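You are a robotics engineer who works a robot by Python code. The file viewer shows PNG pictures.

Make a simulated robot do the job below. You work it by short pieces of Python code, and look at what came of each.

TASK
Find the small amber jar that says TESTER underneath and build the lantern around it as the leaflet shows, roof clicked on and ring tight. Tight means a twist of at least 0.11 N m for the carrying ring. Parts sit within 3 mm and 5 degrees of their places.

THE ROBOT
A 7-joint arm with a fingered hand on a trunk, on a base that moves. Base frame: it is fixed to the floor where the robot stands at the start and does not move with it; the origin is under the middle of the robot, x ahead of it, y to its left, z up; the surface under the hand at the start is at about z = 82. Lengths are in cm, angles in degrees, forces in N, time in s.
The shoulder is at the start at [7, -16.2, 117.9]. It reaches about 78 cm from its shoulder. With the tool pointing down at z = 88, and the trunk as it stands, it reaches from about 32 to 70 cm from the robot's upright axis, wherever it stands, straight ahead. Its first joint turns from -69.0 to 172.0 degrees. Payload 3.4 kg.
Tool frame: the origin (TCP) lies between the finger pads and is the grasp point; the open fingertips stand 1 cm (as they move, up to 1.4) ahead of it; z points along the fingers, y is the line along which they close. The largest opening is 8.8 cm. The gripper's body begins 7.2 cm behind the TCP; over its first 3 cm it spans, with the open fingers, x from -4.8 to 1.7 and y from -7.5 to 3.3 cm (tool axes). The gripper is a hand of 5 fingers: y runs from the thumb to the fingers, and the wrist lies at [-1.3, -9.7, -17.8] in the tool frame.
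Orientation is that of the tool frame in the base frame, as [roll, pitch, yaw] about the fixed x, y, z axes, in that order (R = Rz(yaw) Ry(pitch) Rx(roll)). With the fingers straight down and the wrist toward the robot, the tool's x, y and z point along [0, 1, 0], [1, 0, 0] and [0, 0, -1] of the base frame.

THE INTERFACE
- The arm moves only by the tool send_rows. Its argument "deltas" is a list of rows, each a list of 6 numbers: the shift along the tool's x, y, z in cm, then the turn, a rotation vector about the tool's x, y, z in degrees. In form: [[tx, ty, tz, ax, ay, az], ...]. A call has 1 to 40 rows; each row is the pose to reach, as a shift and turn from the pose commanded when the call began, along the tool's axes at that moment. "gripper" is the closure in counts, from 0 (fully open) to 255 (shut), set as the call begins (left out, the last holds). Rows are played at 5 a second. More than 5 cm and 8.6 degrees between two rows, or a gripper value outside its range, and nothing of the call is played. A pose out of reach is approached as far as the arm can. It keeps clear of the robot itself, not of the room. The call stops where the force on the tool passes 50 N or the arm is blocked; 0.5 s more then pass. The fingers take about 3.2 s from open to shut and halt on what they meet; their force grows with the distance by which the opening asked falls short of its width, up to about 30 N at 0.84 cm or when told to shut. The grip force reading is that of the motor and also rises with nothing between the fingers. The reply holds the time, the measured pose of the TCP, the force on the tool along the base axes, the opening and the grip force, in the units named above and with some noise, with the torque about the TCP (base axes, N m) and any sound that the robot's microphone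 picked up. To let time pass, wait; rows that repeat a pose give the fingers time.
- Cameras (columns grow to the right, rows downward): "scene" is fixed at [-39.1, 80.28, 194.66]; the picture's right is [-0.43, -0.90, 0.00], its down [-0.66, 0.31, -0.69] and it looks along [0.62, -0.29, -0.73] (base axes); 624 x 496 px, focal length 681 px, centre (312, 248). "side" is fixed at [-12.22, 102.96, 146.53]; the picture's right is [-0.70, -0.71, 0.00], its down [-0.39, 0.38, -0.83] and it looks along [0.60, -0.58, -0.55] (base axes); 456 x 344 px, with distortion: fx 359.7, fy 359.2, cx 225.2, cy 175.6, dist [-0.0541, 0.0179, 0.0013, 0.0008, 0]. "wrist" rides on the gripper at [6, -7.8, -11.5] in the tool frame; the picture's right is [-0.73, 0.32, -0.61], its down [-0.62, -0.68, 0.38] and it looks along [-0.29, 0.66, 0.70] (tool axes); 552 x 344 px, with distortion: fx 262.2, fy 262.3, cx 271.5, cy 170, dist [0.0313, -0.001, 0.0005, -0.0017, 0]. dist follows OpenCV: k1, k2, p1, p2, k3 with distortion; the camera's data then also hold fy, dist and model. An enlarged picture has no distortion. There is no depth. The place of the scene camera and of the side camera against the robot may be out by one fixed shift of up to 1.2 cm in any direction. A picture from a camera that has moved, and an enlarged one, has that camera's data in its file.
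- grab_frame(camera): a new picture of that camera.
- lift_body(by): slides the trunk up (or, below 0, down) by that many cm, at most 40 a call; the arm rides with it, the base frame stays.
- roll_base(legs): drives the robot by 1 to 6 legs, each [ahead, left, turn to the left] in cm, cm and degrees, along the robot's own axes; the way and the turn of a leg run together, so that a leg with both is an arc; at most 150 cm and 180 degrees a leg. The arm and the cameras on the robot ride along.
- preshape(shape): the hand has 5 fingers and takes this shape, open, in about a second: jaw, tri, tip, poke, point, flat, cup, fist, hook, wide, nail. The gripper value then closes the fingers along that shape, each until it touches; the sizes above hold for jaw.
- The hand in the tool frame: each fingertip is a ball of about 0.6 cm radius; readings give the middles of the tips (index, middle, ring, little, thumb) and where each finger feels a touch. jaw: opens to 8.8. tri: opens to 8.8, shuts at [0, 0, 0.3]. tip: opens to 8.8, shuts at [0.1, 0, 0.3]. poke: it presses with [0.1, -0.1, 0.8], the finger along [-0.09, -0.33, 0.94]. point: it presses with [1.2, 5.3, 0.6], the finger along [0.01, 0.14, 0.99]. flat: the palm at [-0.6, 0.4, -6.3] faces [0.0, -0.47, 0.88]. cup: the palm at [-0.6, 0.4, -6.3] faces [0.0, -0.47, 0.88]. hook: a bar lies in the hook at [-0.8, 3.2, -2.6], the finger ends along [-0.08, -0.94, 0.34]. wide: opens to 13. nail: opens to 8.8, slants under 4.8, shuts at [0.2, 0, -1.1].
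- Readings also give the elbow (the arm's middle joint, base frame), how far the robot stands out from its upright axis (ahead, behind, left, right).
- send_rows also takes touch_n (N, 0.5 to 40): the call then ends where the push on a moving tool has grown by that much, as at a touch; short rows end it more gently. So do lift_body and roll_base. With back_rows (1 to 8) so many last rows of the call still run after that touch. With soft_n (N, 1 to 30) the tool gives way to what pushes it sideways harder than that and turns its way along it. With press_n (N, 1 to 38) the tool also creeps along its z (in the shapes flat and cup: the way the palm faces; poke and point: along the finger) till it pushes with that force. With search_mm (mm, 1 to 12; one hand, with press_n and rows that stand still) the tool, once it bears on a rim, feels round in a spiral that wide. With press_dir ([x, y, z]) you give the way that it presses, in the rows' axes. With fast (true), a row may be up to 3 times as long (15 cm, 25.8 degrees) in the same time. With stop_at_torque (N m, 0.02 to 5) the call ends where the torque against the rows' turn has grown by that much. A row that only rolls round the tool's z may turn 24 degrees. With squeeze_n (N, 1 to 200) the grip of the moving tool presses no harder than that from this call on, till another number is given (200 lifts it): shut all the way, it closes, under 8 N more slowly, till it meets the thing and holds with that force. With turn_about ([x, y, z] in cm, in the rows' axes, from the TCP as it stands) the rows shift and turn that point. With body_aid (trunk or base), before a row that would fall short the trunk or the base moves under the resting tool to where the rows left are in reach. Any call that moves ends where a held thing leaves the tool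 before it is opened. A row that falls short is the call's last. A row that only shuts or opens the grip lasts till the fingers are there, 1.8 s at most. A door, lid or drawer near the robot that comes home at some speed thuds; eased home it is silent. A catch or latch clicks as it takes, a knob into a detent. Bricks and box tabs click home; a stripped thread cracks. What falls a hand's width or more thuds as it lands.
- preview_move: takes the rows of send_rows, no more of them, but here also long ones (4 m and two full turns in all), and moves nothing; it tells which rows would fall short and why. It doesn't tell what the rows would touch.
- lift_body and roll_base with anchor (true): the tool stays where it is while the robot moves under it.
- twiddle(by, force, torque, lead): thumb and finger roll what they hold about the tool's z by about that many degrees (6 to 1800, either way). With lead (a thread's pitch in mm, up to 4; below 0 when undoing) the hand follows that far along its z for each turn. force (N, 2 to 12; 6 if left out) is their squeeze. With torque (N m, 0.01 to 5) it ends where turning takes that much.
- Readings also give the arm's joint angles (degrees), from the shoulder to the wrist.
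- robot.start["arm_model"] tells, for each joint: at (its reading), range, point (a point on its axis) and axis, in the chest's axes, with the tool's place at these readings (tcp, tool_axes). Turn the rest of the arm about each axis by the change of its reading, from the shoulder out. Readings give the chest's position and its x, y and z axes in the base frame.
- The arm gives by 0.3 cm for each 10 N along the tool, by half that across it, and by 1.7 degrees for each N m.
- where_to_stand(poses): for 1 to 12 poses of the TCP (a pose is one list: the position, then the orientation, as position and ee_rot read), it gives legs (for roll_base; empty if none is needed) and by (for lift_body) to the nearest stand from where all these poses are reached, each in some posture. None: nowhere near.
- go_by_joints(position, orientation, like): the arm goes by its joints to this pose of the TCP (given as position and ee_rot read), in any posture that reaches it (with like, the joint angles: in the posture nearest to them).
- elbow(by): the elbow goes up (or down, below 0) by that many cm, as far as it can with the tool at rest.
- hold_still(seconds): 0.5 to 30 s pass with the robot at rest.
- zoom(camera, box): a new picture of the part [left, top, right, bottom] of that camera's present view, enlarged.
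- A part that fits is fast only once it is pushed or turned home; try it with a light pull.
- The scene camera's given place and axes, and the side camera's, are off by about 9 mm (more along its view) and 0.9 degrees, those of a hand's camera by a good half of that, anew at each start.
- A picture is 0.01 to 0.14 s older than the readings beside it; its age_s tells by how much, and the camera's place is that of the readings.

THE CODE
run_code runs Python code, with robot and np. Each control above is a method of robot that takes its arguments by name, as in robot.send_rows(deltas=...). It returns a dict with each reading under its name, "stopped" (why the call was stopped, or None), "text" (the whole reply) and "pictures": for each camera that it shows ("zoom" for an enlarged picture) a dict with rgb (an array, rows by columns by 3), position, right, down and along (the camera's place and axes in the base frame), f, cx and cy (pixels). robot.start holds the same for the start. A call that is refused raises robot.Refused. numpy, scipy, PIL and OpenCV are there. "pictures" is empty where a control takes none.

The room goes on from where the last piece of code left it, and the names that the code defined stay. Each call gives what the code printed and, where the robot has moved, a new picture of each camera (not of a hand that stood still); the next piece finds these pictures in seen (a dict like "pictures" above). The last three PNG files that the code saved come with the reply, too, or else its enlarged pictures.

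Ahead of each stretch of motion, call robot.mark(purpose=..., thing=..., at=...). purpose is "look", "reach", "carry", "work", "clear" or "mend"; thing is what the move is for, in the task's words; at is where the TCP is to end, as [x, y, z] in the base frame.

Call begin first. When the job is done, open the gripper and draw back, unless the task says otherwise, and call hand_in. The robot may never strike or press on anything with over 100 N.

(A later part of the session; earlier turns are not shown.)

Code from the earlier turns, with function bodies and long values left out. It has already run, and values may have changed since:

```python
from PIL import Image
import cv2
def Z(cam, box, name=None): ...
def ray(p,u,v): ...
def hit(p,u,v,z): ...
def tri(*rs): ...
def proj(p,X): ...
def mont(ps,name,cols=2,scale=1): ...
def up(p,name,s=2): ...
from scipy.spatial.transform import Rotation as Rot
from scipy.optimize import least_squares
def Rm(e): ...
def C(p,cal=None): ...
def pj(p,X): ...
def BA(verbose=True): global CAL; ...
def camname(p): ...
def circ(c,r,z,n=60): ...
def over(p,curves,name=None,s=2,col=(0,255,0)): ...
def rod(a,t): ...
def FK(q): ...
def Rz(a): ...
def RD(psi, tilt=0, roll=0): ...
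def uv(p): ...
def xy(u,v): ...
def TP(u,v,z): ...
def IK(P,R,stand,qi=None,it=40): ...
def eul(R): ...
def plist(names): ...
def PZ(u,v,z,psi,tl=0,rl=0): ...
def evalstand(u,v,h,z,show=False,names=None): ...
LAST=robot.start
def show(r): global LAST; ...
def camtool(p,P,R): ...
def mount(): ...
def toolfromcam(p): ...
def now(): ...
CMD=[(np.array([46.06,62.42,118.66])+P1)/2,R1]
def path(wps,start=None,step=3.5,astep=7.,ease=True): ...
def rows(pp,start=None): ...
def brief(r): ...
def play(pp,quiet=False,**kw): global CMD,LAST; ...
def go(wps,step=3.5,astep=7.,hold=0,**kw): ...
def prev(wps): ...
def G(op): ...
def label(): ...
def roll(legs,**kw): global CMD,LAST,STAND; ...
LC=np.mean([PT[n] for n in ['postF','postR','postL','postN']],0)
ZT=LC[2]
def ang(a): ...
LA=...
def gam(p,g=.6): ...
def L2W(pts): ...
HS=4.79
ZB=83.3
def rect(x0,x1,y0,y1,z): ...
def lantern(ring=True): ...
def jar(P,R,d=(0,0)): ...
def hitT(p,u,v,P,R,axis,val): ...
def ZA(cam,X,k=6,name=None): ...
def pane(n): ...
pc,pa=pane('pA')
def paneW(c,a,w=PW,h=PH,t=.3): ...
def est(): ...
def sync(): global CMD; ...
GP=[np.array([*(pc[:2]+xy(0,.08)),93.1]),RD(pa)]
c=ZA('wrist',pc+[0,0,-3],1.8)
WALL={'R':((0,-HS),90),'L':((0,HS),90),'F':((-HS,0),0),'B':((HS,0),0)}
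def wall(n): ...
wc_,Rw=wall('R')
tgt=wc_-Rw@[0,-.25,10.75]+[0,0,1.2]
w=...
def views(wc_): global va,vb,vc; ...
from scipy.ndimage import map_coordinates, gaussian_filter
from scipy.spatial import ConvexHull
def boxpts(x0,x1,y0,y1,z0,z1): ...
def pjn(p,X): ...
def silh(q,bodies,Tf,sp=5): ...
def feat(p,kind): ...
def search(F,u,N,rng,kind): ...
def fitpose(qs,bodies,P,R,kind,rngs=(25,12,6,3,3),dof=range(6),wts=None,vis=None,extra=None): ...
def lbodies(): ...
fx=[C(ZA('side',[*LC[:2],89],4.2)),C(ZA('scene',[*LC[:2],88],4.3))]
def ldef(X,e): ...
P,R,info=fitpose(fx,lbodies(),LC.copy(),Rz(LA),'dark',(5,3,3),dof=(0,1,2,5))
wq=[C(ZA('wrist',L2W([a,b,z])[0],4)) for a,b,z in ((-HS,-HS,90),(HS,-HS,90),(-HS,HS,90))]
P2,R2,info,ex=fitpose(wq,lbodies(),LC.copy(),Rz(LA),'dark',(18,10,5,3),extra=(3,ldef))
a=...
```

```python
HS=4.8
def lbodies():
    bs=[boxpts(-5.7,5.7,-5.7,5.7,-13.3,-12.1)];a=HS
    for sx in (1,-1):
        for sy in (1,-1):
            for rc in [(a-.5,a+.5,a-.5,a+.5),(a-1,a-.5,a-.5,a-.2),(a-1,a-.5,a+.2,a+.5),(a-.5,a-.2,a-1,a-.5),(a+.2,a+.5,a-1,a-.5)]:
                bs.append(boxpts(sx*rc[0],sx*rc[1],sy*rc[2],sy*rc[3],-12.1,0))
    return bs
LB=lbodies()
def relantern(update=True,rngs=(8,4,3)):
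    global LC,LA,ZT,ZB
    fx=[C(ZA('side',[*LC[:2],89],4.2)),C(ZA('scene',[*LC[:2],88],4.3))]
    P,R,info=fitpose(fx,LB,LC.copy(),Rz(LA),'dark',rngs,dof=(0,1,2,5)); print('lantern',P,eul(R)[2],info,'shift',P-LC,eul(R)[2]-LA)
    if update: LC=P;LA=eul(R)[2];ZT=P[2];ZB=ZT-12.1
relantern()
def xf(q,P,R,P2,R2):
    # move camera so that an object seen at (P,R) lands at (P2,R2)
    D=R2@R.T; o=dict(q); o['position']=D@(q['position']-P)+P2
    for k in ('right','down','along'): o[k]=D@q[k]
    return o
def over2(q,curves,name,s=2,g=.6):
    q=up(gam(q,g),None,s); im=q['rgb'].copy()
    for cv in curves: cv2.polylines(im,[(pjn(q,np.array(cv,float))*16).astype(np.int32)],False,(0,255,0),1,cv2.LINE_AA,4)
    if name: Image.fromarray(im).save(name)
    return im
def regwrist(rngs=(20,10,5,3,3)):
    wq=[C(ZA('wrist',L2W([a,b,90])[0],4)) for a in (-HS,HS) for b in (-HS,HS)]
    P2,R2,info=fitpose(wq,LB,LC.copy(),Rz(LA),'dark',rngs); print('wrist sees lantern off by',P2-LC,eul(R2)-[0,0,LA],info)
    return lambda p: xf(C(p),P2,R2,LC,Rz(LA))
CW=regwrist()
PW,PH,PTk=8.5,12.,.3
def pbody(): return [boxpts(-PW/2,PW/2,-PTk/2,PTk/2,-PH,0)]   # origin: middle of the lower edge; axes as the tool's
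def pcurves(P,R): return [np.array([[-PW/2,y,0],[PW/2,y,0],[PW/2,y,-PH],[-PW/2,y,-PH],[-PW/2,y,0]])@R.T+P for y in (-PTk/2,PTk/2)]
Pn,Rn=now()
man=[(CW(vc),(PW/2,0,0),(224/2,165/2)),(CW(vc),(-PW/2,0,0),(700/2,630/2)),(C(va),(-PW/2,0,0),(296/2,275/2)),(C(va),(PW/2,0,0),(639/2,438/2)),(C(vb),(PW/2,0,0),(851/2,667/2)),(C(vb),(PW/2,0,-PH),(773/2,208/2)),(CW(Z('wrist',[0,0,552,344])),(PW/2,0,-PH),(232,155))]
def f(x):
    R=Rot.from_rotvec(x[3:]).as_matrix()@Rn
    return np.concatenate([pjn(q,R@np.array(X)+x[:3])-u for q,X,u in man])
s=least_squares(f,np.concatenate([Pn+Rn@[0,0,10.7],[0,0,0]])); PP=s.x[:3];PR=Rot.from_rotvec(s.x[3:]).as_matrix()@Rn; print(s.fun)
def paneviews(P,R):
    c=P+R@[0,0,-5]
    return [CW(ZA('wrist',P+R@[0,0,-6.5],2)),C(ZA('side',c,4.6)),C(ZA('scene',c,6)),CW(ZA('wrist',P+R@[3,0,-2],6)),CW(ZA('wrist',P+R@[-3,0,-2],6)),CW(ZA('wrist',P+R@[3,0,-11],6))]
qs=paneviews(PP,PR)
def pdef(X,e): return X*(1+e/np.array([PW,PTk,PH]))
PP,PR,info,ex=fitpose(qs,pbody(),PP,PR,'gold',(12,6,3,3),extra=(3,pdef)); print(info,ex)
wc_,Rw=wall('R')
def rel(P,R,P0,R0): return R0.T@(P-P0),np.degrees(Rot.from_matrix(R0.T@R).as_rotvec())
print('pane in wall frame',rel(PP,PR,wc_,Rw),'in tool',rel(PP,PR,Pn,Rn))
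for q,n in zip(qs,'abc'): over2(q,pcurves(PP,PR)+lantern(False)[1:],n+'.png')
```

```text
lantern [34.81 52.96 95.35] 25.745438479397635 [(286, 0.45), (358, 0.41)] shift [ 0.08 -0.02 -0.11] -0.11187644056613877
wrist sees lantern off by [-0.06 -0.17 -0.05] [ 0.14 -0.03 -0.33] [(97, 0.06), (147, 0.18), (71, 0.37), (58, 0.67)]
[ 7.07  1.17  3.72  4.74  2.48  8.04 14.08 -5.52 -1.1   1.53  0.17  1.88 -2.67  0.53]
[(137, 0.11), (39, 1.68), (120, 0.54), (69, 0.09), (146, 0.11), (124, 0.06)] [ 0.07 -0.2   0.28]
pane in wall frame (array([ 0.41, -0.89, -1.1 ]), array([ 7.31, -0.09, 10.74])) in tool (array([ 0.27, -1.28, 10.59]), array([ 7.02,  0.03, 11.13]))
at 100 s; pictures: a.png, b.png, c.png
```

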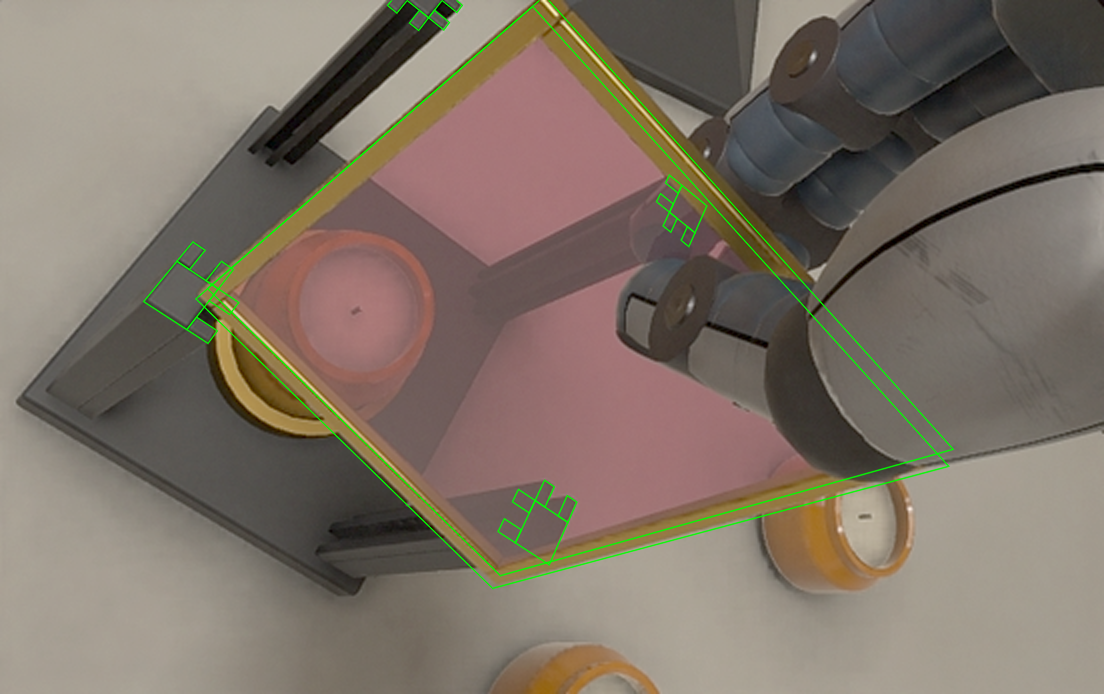

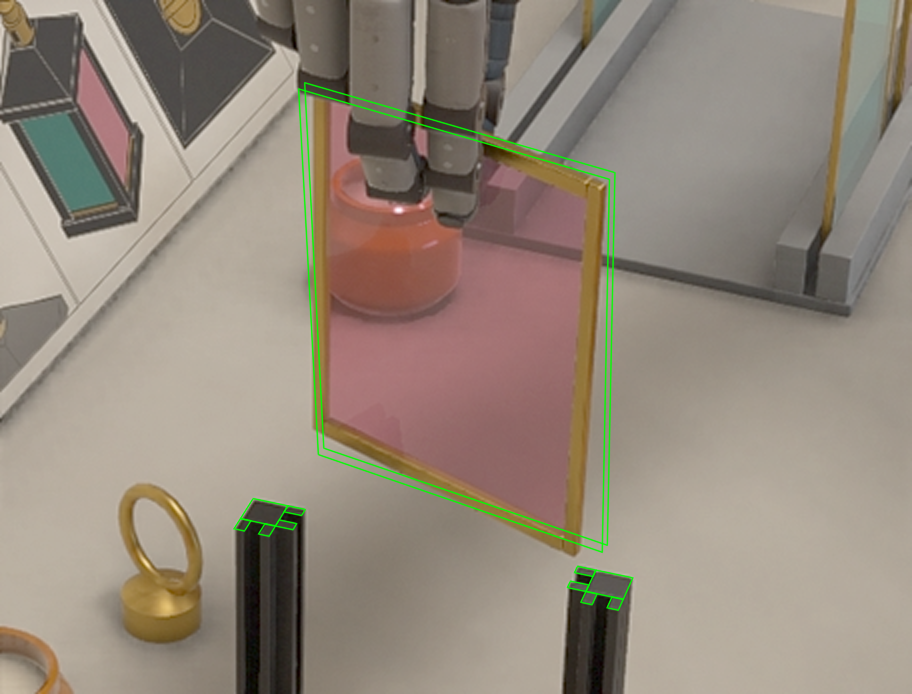

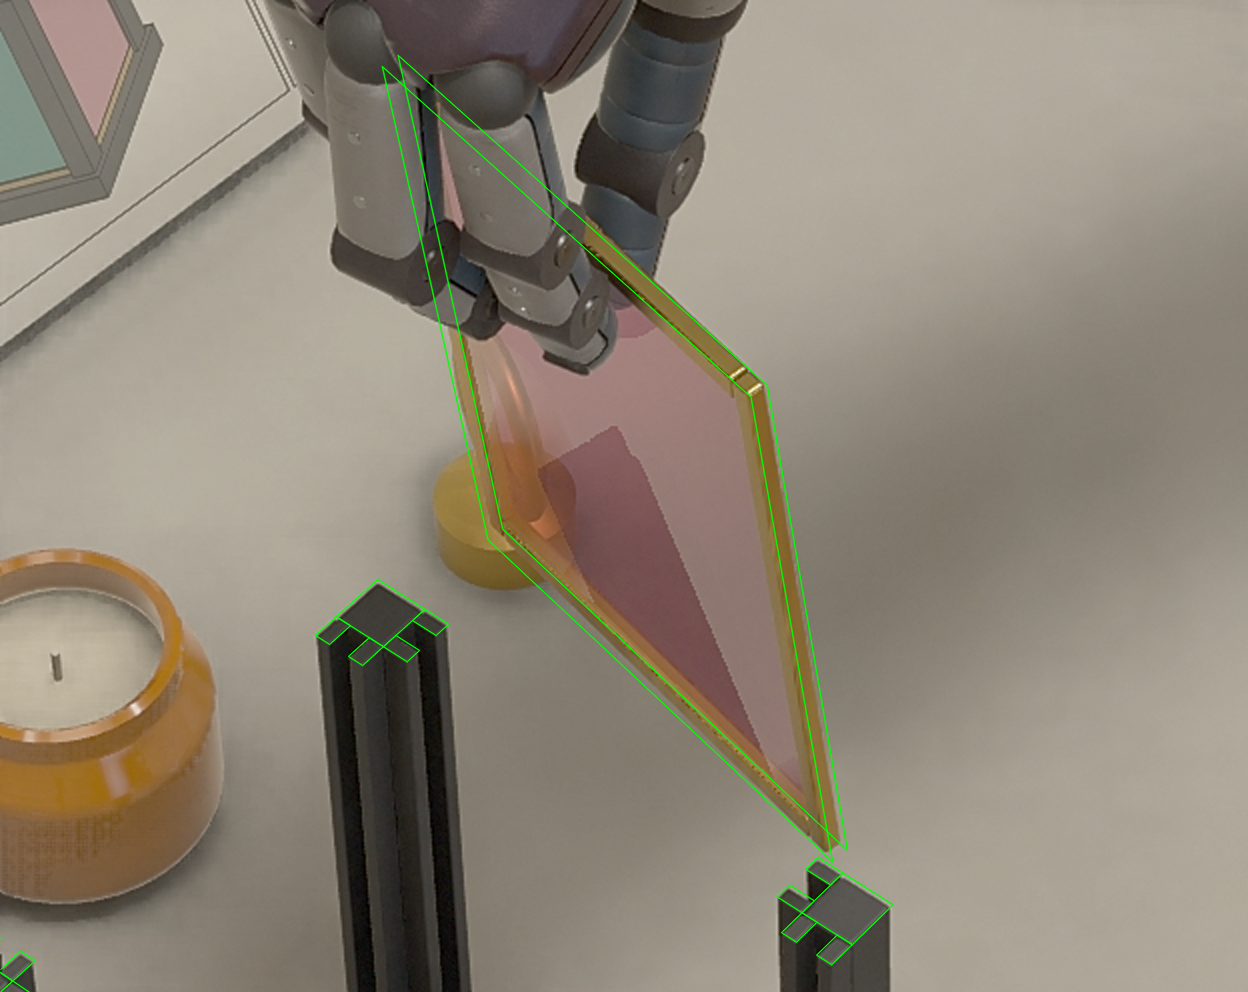

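```python
print([q['age_s'] for q in qs])
for name,sub in (('wrist',[qs[0]]+qs[3:]),('side',[qs[1]]),('scene',[qs[2]])):
    P_,R_,info=fitpose(sub,pbody(),PP,PR,'gold',(20,15,12,6,3,3)); print(name,info,rel(P_,R_,wc_,Rw))
    P_,R_,info,ex=fitpose(sub,pbody(),P_,R_,'gold',(12,6,3,3),extra=(1,lambda X,e:X*[1+e[0]/PW,1,1])); print('  ',info,rel(P_,R_,wc_,Rw),ex)
    over2(sub[0],pcurves(P_,R_),{'wrist':'a','side':'b','scene':'c'}[name]+'.png')
for i in range(3): print([robot.grab_frame(camera=c)['pictures'][c]['age_s'] for c in ('wrist','side','scene')])
```

```text
[0.046, 0.084, 0.053, 0.046, 0.046, 0.046]
wrist [(137, 0.11), (68, 0.1), (145, 0.1), (126, 0.05)] (array([ 0.44, -0.85, -1.27]), array([ 7.31, -0.08, 10.71]))
   [(137, 0.11), (68, 0.1), (145, 0.04), (125, 0.07)] (array([ 0.42, -0.83, -1.22]), array([ 7.47, -0.05, 10.7 ])) [0.03]
side [(110, 0.04)] (array([-0.22, -1.48, -0.89]), array([ 6.58, -2.9 , 17.64]))
   [(110, 0.04)] (array([-0.23, -1.52, -0.86]), array([ 6.54, -2.88, 17.66])) [0.01]
scene [(121, 0.05)] (array([ 0.31, -0.93, -1.32]), array([ 7.58, -0.82, 11.76]))
   [(121, 0.05)] (array([-0.14, -1.43, -0.51]), array([ 7.36, -0.54, 11.88])) [0.1]
[0.046, 0.084, 0.053]
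[0.046, 0.084, 0.053]
[0.046, 0.084, 0.053]
at 100 s; pictures: a.png, b.png, c.png
```

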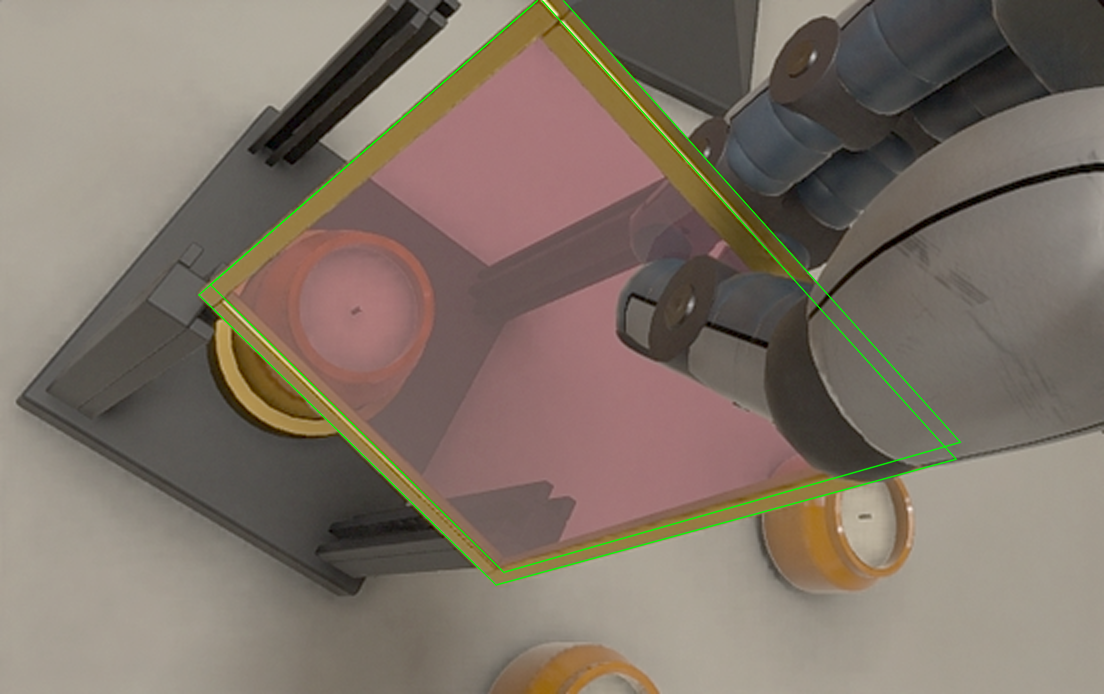

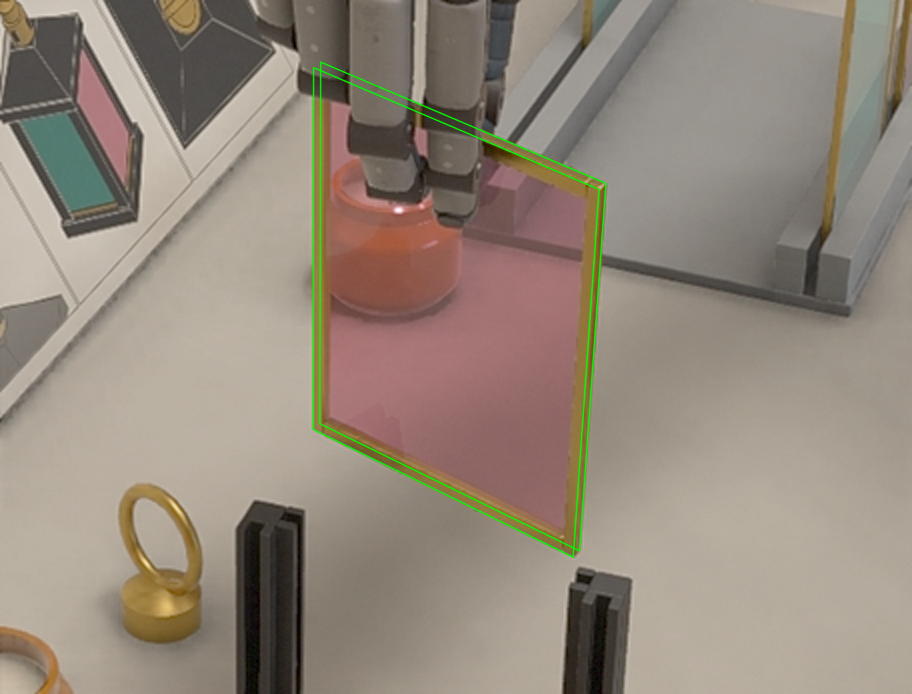

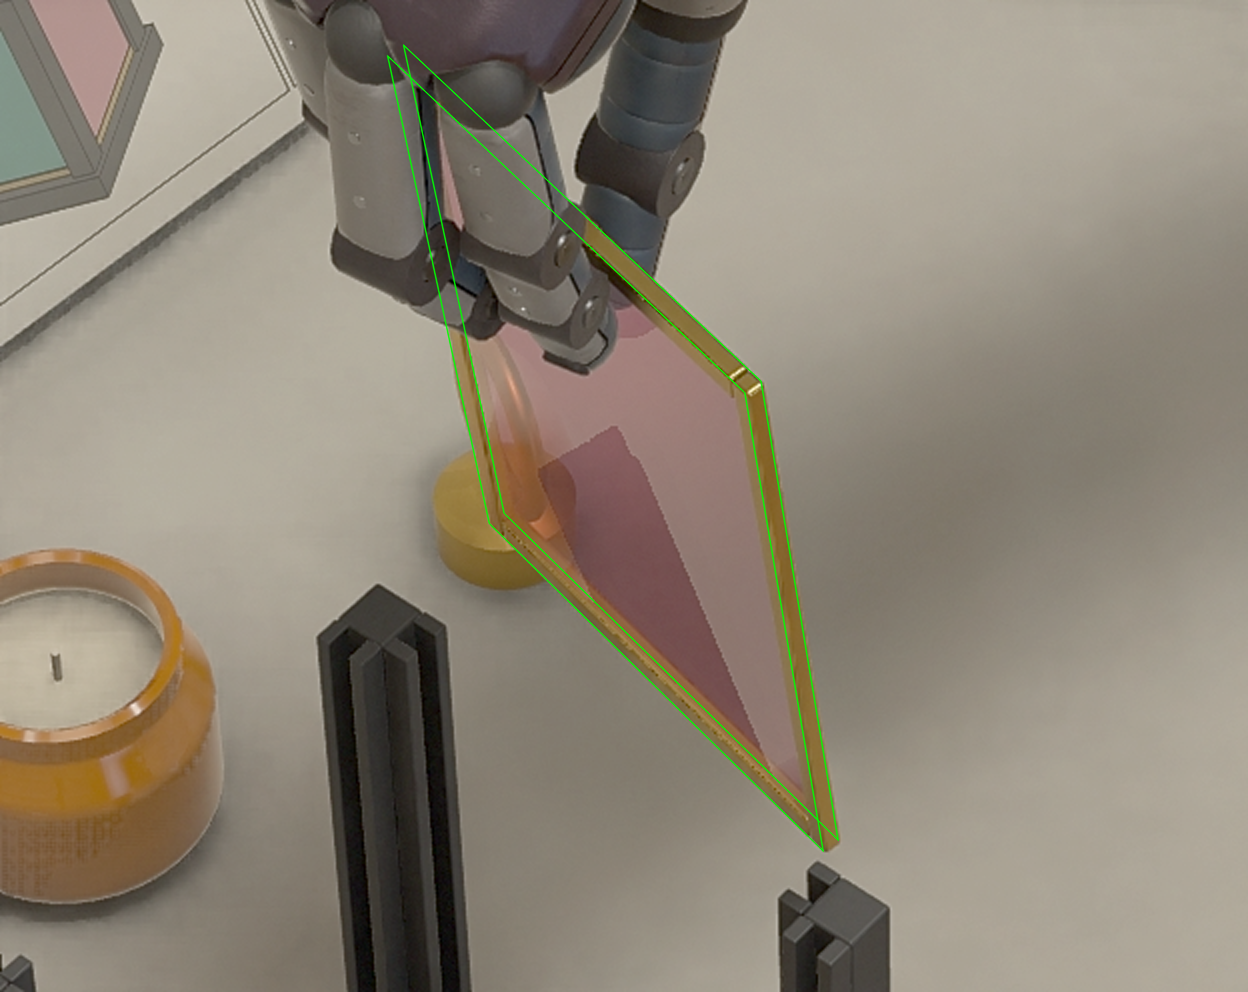

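```python
def hold(s=.5):
    global LAST
    r=robot.hold_still(seconds=s); LAST=r; return r
def findpane(qs,Pn,Rn,yaws=(-18,-9,0,9,18),tilts=(-7,0,7)):
    best=None
    for yw in yaws:
        for tl in tilts:
            R=Rn@Rot.from_rotvec(np.radians([tl,0,yw])).as_matrix(); P=Pn+Rn@[0.2,-.1,.3]+R@[0,0,10.4]
            try: P,R,info=fitpose(qs[:1],pbody(),P,R,'gold',(25,12,4))
            except Exception as e: continue
            sc=info[0][0]/(1+info[0][1]) if info else 0
            if best is None or sc>best[0]: best=(sc,P,R)
    return fitpose(qs,pbody(),best[1],best[2],'gold',(8,4,3))
def eachcam():
    Pn,Rn=now(); c=Pn+Rn@[0,0,4.5]; ims=[]
    for cam,k in (('wrist',1.7),('side',4.2),('scene',5.5)):
        q=C(ZA(cam,c,k)); P,R,info=findpane([q],Pn,Rn); print(cam,q['age_s'],info,rel(P,R,Pn,Rn)); ims.append(over2(q,pcurves(P,R),None,1))
    mont(ims,'a.png')
r=hold(1.0); brief(r); eachcam()
```

```text
t: 101.3
position: [36.61, 49.07, 107.09]
ee_rot: [-179.6, -0.2, -154.0]
ft_force: [0.1, -0.4, -0.5]
mean force: [0.1, 0.1, -0.88]
ft_torque: [0.0, 0.0, 0.0]
opening: 0.02
finger_force: 14.6
fingertips: [[0.88, 0.07, 0.29], [-0.69, 0.41, 0.37], [-2.12, -0.38, -5.42], [-3.07, -0.54, -5.92], [-0.02, -0.77, 0.26]]
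touch: [[0.81, -0.24, 0.22], [-0.82, 0.1, 0.32], -, -, [0.0, -0.37, 0.3]]
joint angles: [75.9, 46.9, -67.7, 116.7, 95.1, -69.3, -13.9]
elbow: [44.36, 15.76, 118.6]
chest position: [-0.81, 28.98, 123.08]
wrist 0.015 [(109, 0.11)] (array([ 0.4 , -1.22, 10.58]), array([  5.16,   2.36, -10.24]))
side 0.085 [(115, 0.05)] (array([ 0.14, -1.82, 10.66]), array([  6.22,   1.94, -11.44]))
scene 0.054 [(147, 0.05)] (array([-0.14, -1.79, 11.17]), array([  5.7 ,   2.29, -10.89]))
at 101 s; pictures: scene, wrist, side, a.png
```

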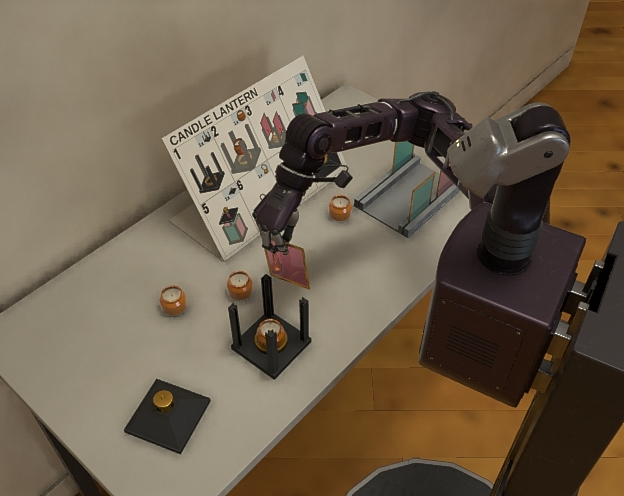

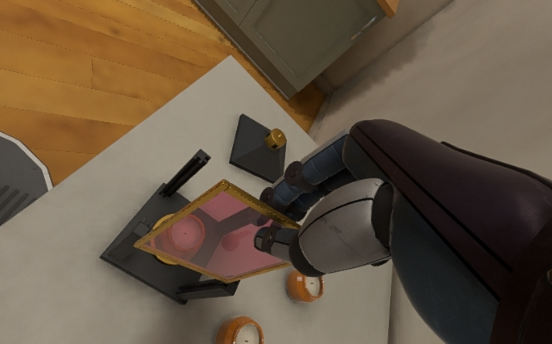

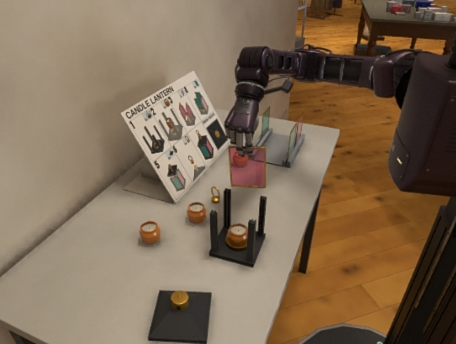

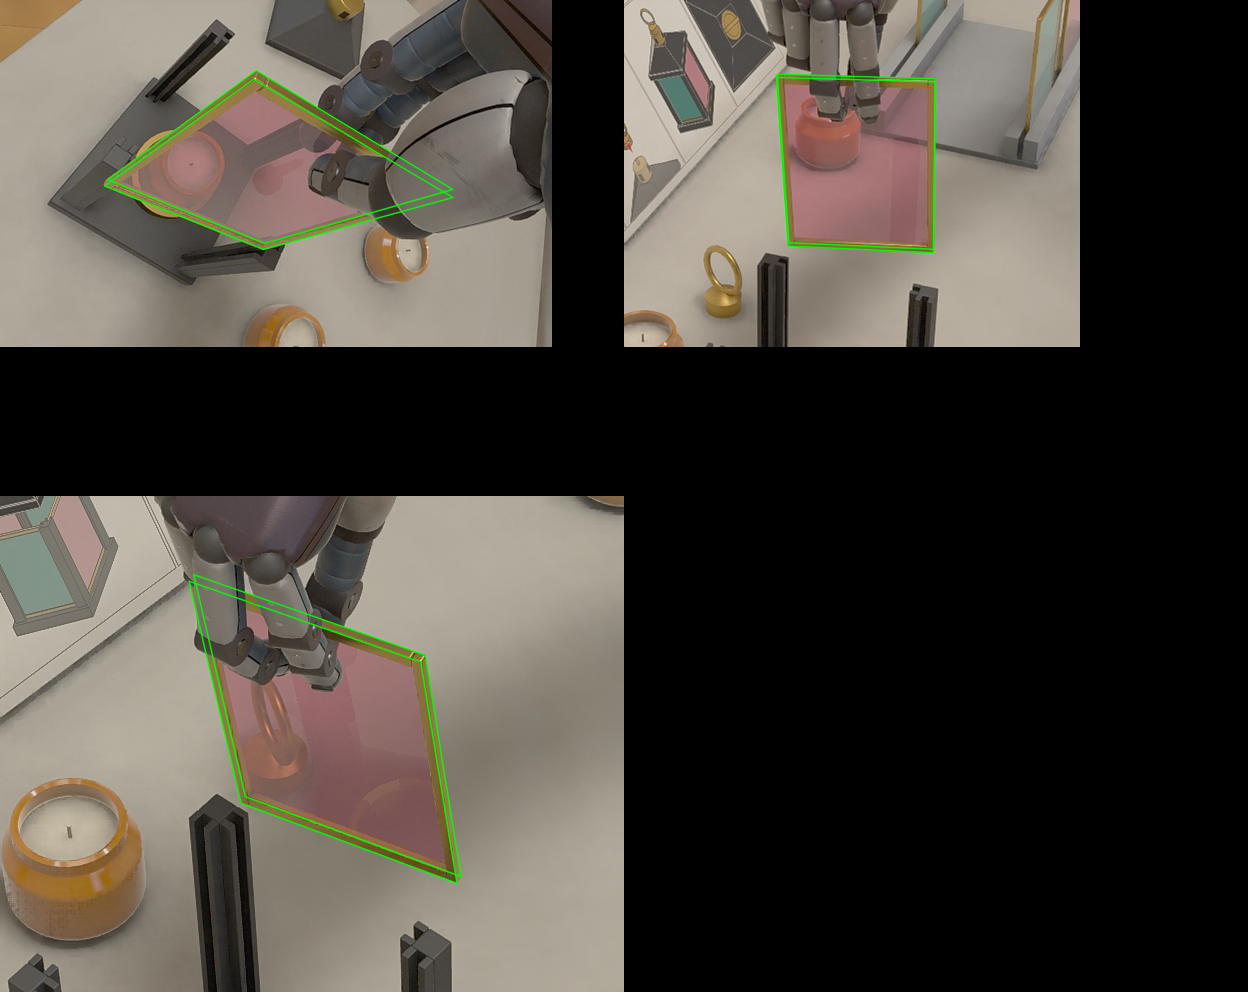

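```python
robot.mark(purpose='mend',thing='pink pane rocking in the pinch',at=[*map(float,CMD[0])])
r=play([tuple(CMD)]*5,gripper=255,squeeze_n=6); eachcam()
r=hold(.5); print(r['fingertips'],r['finger_force']); eachcam()
```

```text
t: 102.4
position: [36.61, 49.07, 107.09]
ee_rot: [-179.6, -0.2, -154.0]
ft_force: [-0.5, 0.1, -0.6]
mean force: [0.05, -0.15, -1.03]
ft_torque: [0.02, 0.02, -0.04]
opening: 0.02
finger_force: 6.2
fingertips: [[0.75, 0.43, 0.4], [-0.72, 0.32, 0.35], [-2.12, -0.38, -5.42], [-3.07, -0.54, -5.92], [-0.02, -0.77, 0.26]]
touch: [[0.71, -0.14, 0.24], [-0.69, 0.02, 0.23], -, -, [0.01, -0.39, 0.32]]
joint angles: [75.9, 46.9, -67.7, 116.7, 95.1, -69.3, -13.9]
elbow: [44.36, 15.76, 118.6]
joints allow a turn about the tool's z of: [190.0, -80.0]
chest position: [-0.81, 28.98, 123.08]
cam-pose [ 36.57  48.97 107.04] err [-0.13  0.08 -0.37] [-0.36 -0.1   0.1 ] stopped: None
wrist 0.016 [(100, 0.11)] (array([ 0.09, -0.87, 10.66]), array([ 3.51,  0.59, -5.45]))
side 0.054 [(116, 0.04)] (array([-0.05, -1.51, 10.81]), array([ 3.96,  1.01, -5.89]))
scene 0.089 [(142, 0.04)] (array([-0.39, -1.43, 11.26]), array([ 3.83,  0.95, -5.68]))
[[0.75, 0.43, 0.4], [-0.85, 0.43, 0.26], [-2.12, -0.38, -5.42], [-3.07, -0.54, -5.92], [-0.02, -0.77, 0.26]] 6.3
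wrist 0.027 [(100, 0.09)] (array([-0.02, -0.84, 10.67]), array([ 3.43, -0.01, -4.69]))
side 0.031 [(114, 0.03)] (array([-0.2 , -1.51, 10.82]), array([ 4.  ,  0.21, -5.03]))
scene 0.067 [(141, 0.05)] (array([-0.52, -1.41, 11.27]), array([ 3.84,  0.21, -4.82]))
at 103 s; pictures: scene, wrist, side, a.png
```

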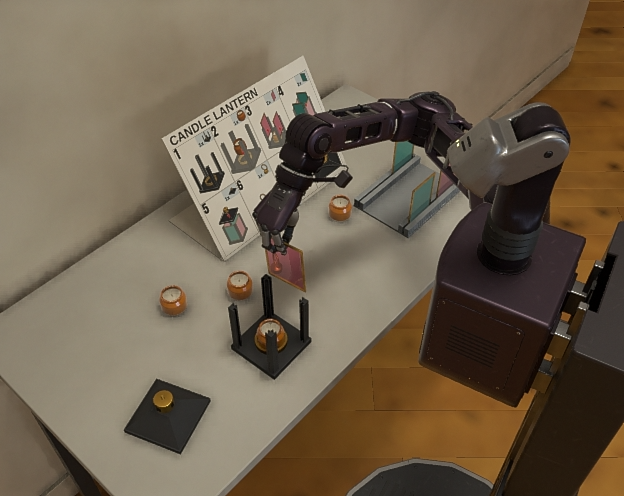

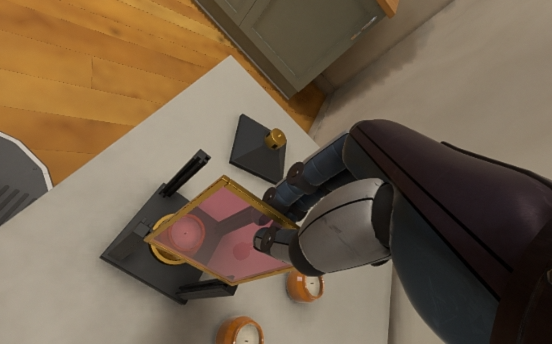

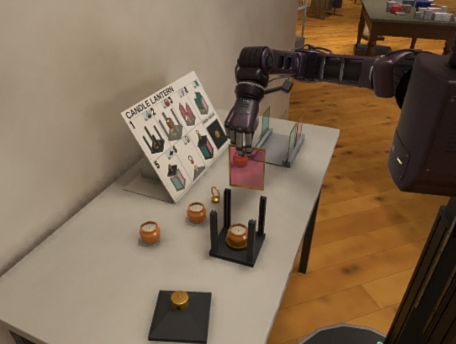

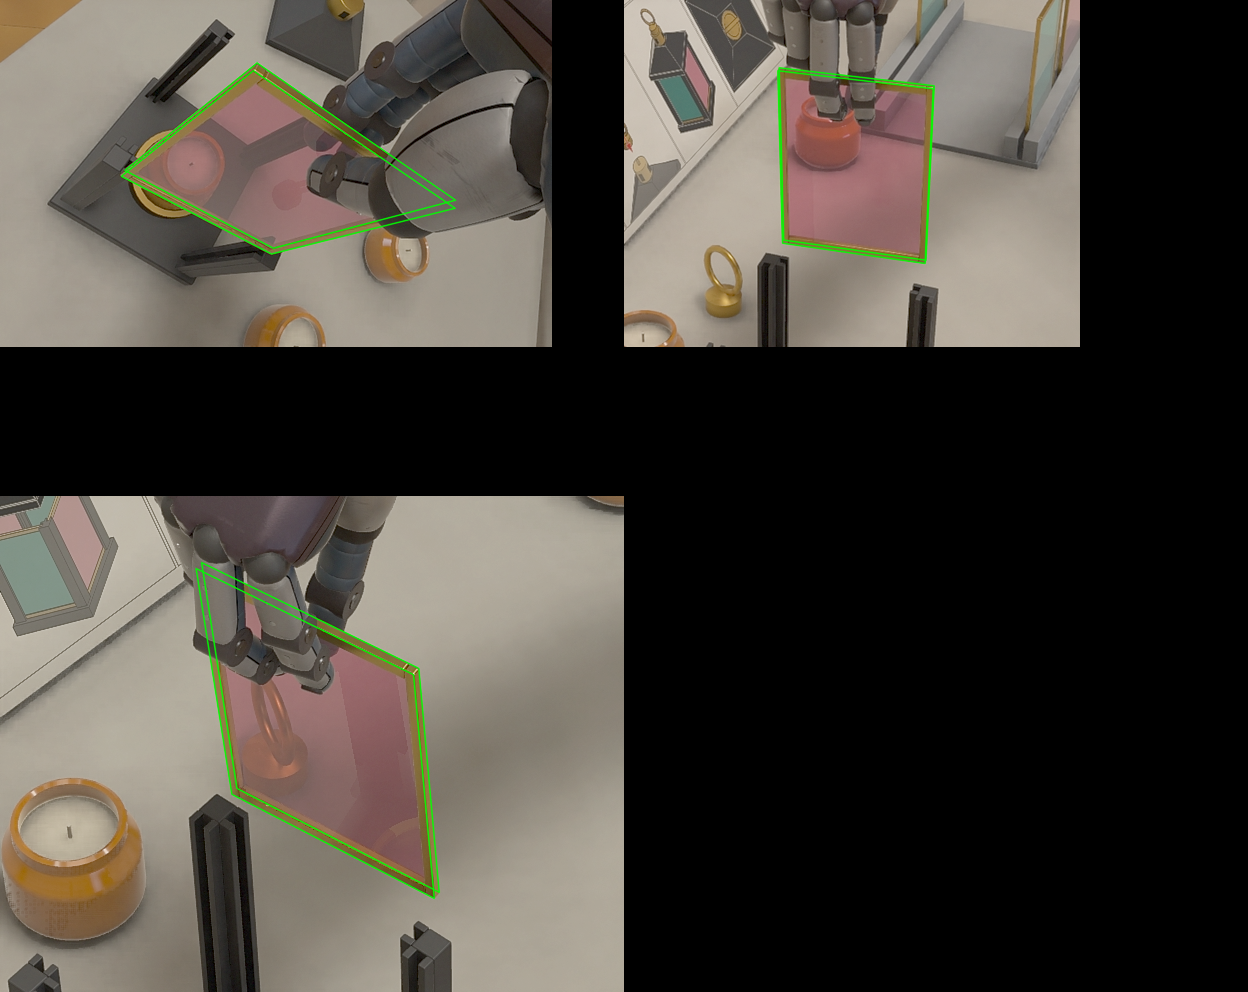

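```python
def measure(wn,init=None,dims=False,pics=True):
    global CW,PP,PR,PinT
    Pn,Rn=now(); CW=regwrist(); wc_,Rw=wall(wn)
    q=CW(ZA('wrist',Pn+Rn@[0,0,4.5],1.7))
    if init is None: PP,PR,info=findpane([q],Pn,Rn)
    else: PP,PR,info=fitpose([q],pbody(),Pn+Rn@init[0],Rn@init[1],'gold',(15,8,4,3))
    qs=paneviews(PP,PR)
    Pw,Rw_,info=fitpose([qs[0]]+qs[3:],pbody(),PP,PR,'gold',(6,3,3)); print('wrist only',*rel(Pw,Rw_,wc_,Rw),info)
    if dims: 
        a=fitpose(qs,pbody(),PP,PR,'gold',(8,4,3,3),extra=(3,pdef)); print('dims',a[3],a[2],*rel(a[0],a[1],wc_,Rw))
    PP,PR,info=fitpose(qs,pbody(),PP,PR,'gold',(8,4,3,3)); print('all',*rel(PP,PR,wc_,Rw),info)
    Pf,Rf,info=fitpose(qs[1:3],pbody(),PP,PR,'gold',(8,4,3,3)); print('fixed',*rel(Pf,Rf,wc_,Rw),info)
    PinT=(Rn.T@(PP-Pn),Rn.T@PR); print('in tool',*rel(PP,PR,Pn,Rn))
    if pics:
        cs=pcurves(PP,PR)+lantern(False)[1:]
        mont([over2(CW(ZA('wrist',wc_+Rw@[s*4.2,0,-.3],10)),cs,None,1) for s in (1,-1)]+[over2(C(ZA('side',wc_+[0,0,1],6)),[],None,1),over2(C(ZA('scene',wc_+[0,0,1],8)),[],None,1)],'a.png')
def align(wn,h,off=(0,0)):
    # move the hand so that the pane is square to the wall, lower edge h above the post tops
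    wc_,Rw=wall(wn); Pn,Rn=toolfromcam(unC(CW))
    D=Rw@PR.T; Pt=D@(Pn-PP)+wc_+Rw@[off[0],off[1],-h]; Rt=D@Rn
    return CMD[0]+CMD[1]@(Rn.T@(Pt-Pn)),CMD[1]@(Rn.T@Rt)
def unC(CW):
    p=robot.grab_frame(camera='wrist')['pictures']['wrist']; a=C(p); b=CW(p)
    A=np.stack([a['right'],a['down'],a['along']],1);B=np.stack([b['right'],b['down'],b['along']],1)
    return xf(p,a['position'],A,b['position'],B)
measure('R',dims=True,pics=False)
robot.mark(purpose='carry',thing='first pink pane into the right-hand grooves',at=[*map(float,tgt-[0,0,13.3])])
t_=align('R',.4); print(rows([t_]))
go([t_],step=.5,astep=2,quiet=True)
measure('R',PinT,dims=True)
```

```text
wrist sees lantern off by [-0.06 -0.07 -0.12] [-0.01 -0.14 -0.16] [(100, 0.08), (149, 0.2), (92, 0.13), (32, 0.48)]
wrist only [ 0.07 -0.47 -1.16] [ 3.78  0.34 -4.99] [(119, 0.15), (29, 0.34), (133, 0.09), (111, 0.09)]
dims [-0.09  0.05 -0.22] [(119, 0.13), (126, 0.43), (153, 0.2), (28, 0.16), (134, 0.22), (112, 0.05)] [ 0.12 -0.5  -1.35] [ 3.93  0.43 -4.89]
all [ 0.12 -0.51 -1.28] [ 3.58  0.52 -5.15] [(117, 0.22), (126, 0.86), (130, 0.61), (31, 0.45), (134, 0.32), (110, 0.36)]
fixed [ 0.12 -0.52 -1.28] [ 4.46  0.19 -4.56] [(128, 0.58), (156, 0.22)]
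in tool [-0.03 -0.87 10.41] [ 3.21  0.45 -4.93]
[[-0.0876988078097602, -0.155541603560246, 0.8353811127266795, -3.591187312149072, -0.5121099460383541, 5.140148522550948]]
cam-pose [ 36.72  48.77 106.27] err [-0.13 -0.02 -0.3 ] [-0.59 -0.1   0.16] stopped: None
wrist sees lantern off by [-0.06 -0.14 -0.09] [-0.1  -0.11 -0.2 ] [(98, 0.08), (144, 0.21), (95, 0.21), (98, 0.5)]
wrist only [-0.03 -0.11 -0.33] [ 0.8  -0.16  0.92] [(111, 0.11), (17, 0.1), (134, 0.1), (113, 0.07)]
dims [-0.09  0.05 -0.22] [(110, 0.16), (125, 0.42), (156, 0.41), (17, 0.15), (134, 0.23), (112, 0.08)] [ 0.03 -0.14 -0.51] [ 0.94 -0.05  1.02]
all [ 0.03 -0.15 -0.43] [ 0.63 -0.03  0.71] [(110, 0.14), (128, 1.0), (131, 0.63), (16, 0.52), (134, 0.24), (112, 0.22)]
fixed [ 0.03 -0.17 -0.42] [ 1.5  -0.24  1.33] [(127, 0.61), (153, 0.13)]
in tool [-0.05 -0.88 10.46] [ 3.64  0.28 -4.16]
at 104 s; pictures: scene, wrist, side, a.png
```

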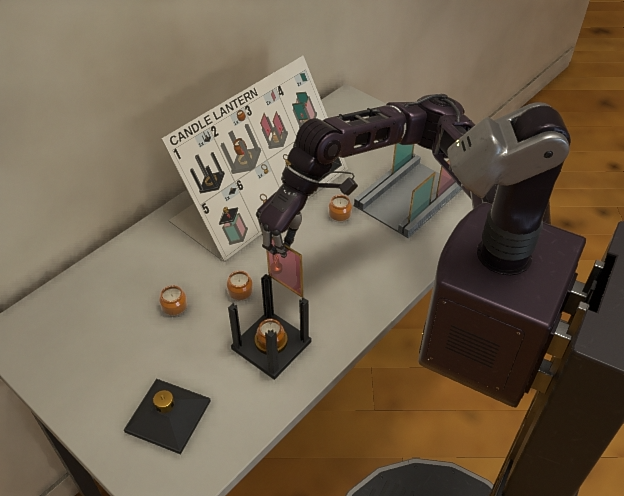

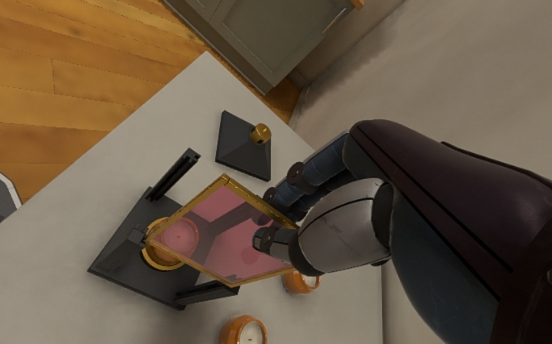

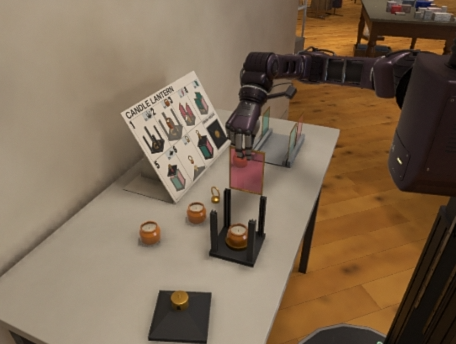

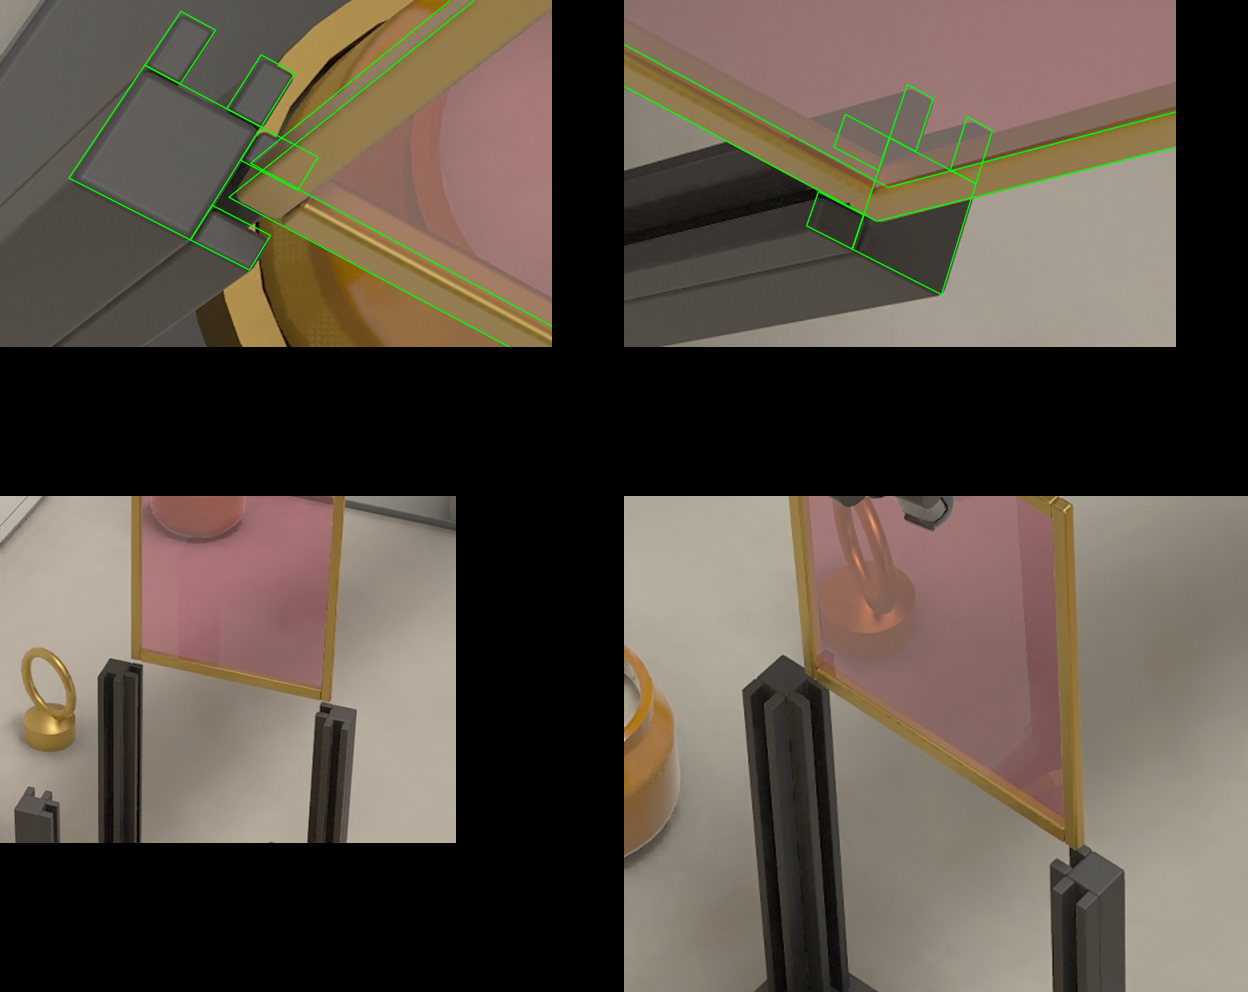

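```python
PW,PH,PTk=8.41,11.79,.32
measure('R',PinT,pics=False)
t_=align('R',.2); print(rows([t_]))
go([t_],step=.5,astep=2,quiet=True)
measure('R',PinT)
```

```text
wrist sees lantern off by [-0.06 -0.14 -0.09] [-0.1  -0.12 -0.2 ] [(98, 0.07), (145, 0.2), (99, 0.23), (98, 0.49)]
wrist only [ 0.07 -0.19 -0.62] [ 0.91 -0.03  0.79] [(111, 0.11), (14, 0.5), (135, 0.07), (113, 0.11)]
all [ 0.03 -0.15 -0.51] [ 1.09 -0.11  1.05] [(111, 0.12), (125, 0.44), (155, 0.51), (15, 0.69), (134, 0.5), (114, 0.11)]
fixed [ 0.08 -0.1  -0.54] [1.04 0.02 0.93] [(126, 0.12), (155, 0.09)]
in tool [-0.06 -0.89 10.37] [ 4.1   0.18 -3.83]
[[-0.041576670957956516, -0.055672537356278654, 0.30428456324402675, -1.075544931805827, 0.2520622638708474, -1.0314590474755183]]
cam-pose [ 36.72  48.83 105.9 ] err [-0.18  0.06 -0.37] [-0.34 -0.67  0.07] stopped: None
wrist sees lantern off by [-0.09 -0.04  0.  ] [-0.1  -0.22 -0.23] [(98, 0.05), (150, 0.28), (107, 0.21), (31, 0.55)]
wrist only [-0.01 -0.03 -0.14] [-0.26 -0.24 -0.16] [(106, 0.1), (14, 0.11), (121, 0.08), (110, 0.11)]
all [-0.09  0.02 -0.03] [-0.04 -0.48  0.06] [(105, 0.11), (126, 0.29), (157, 0.45), (14, 0.15), (120, 0.42), (110, 0.19)]
fixed [-0.07  0.07 -0.04] [-0.31 -0.45 -0.1 ] [(126, 0.38), (158, 0.16)]
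in tool [-0.05 -0.96 10.48] [ 4.04  0.32 -3.85]
at 105 s; pictures: scene, wrist, side, a.png
```

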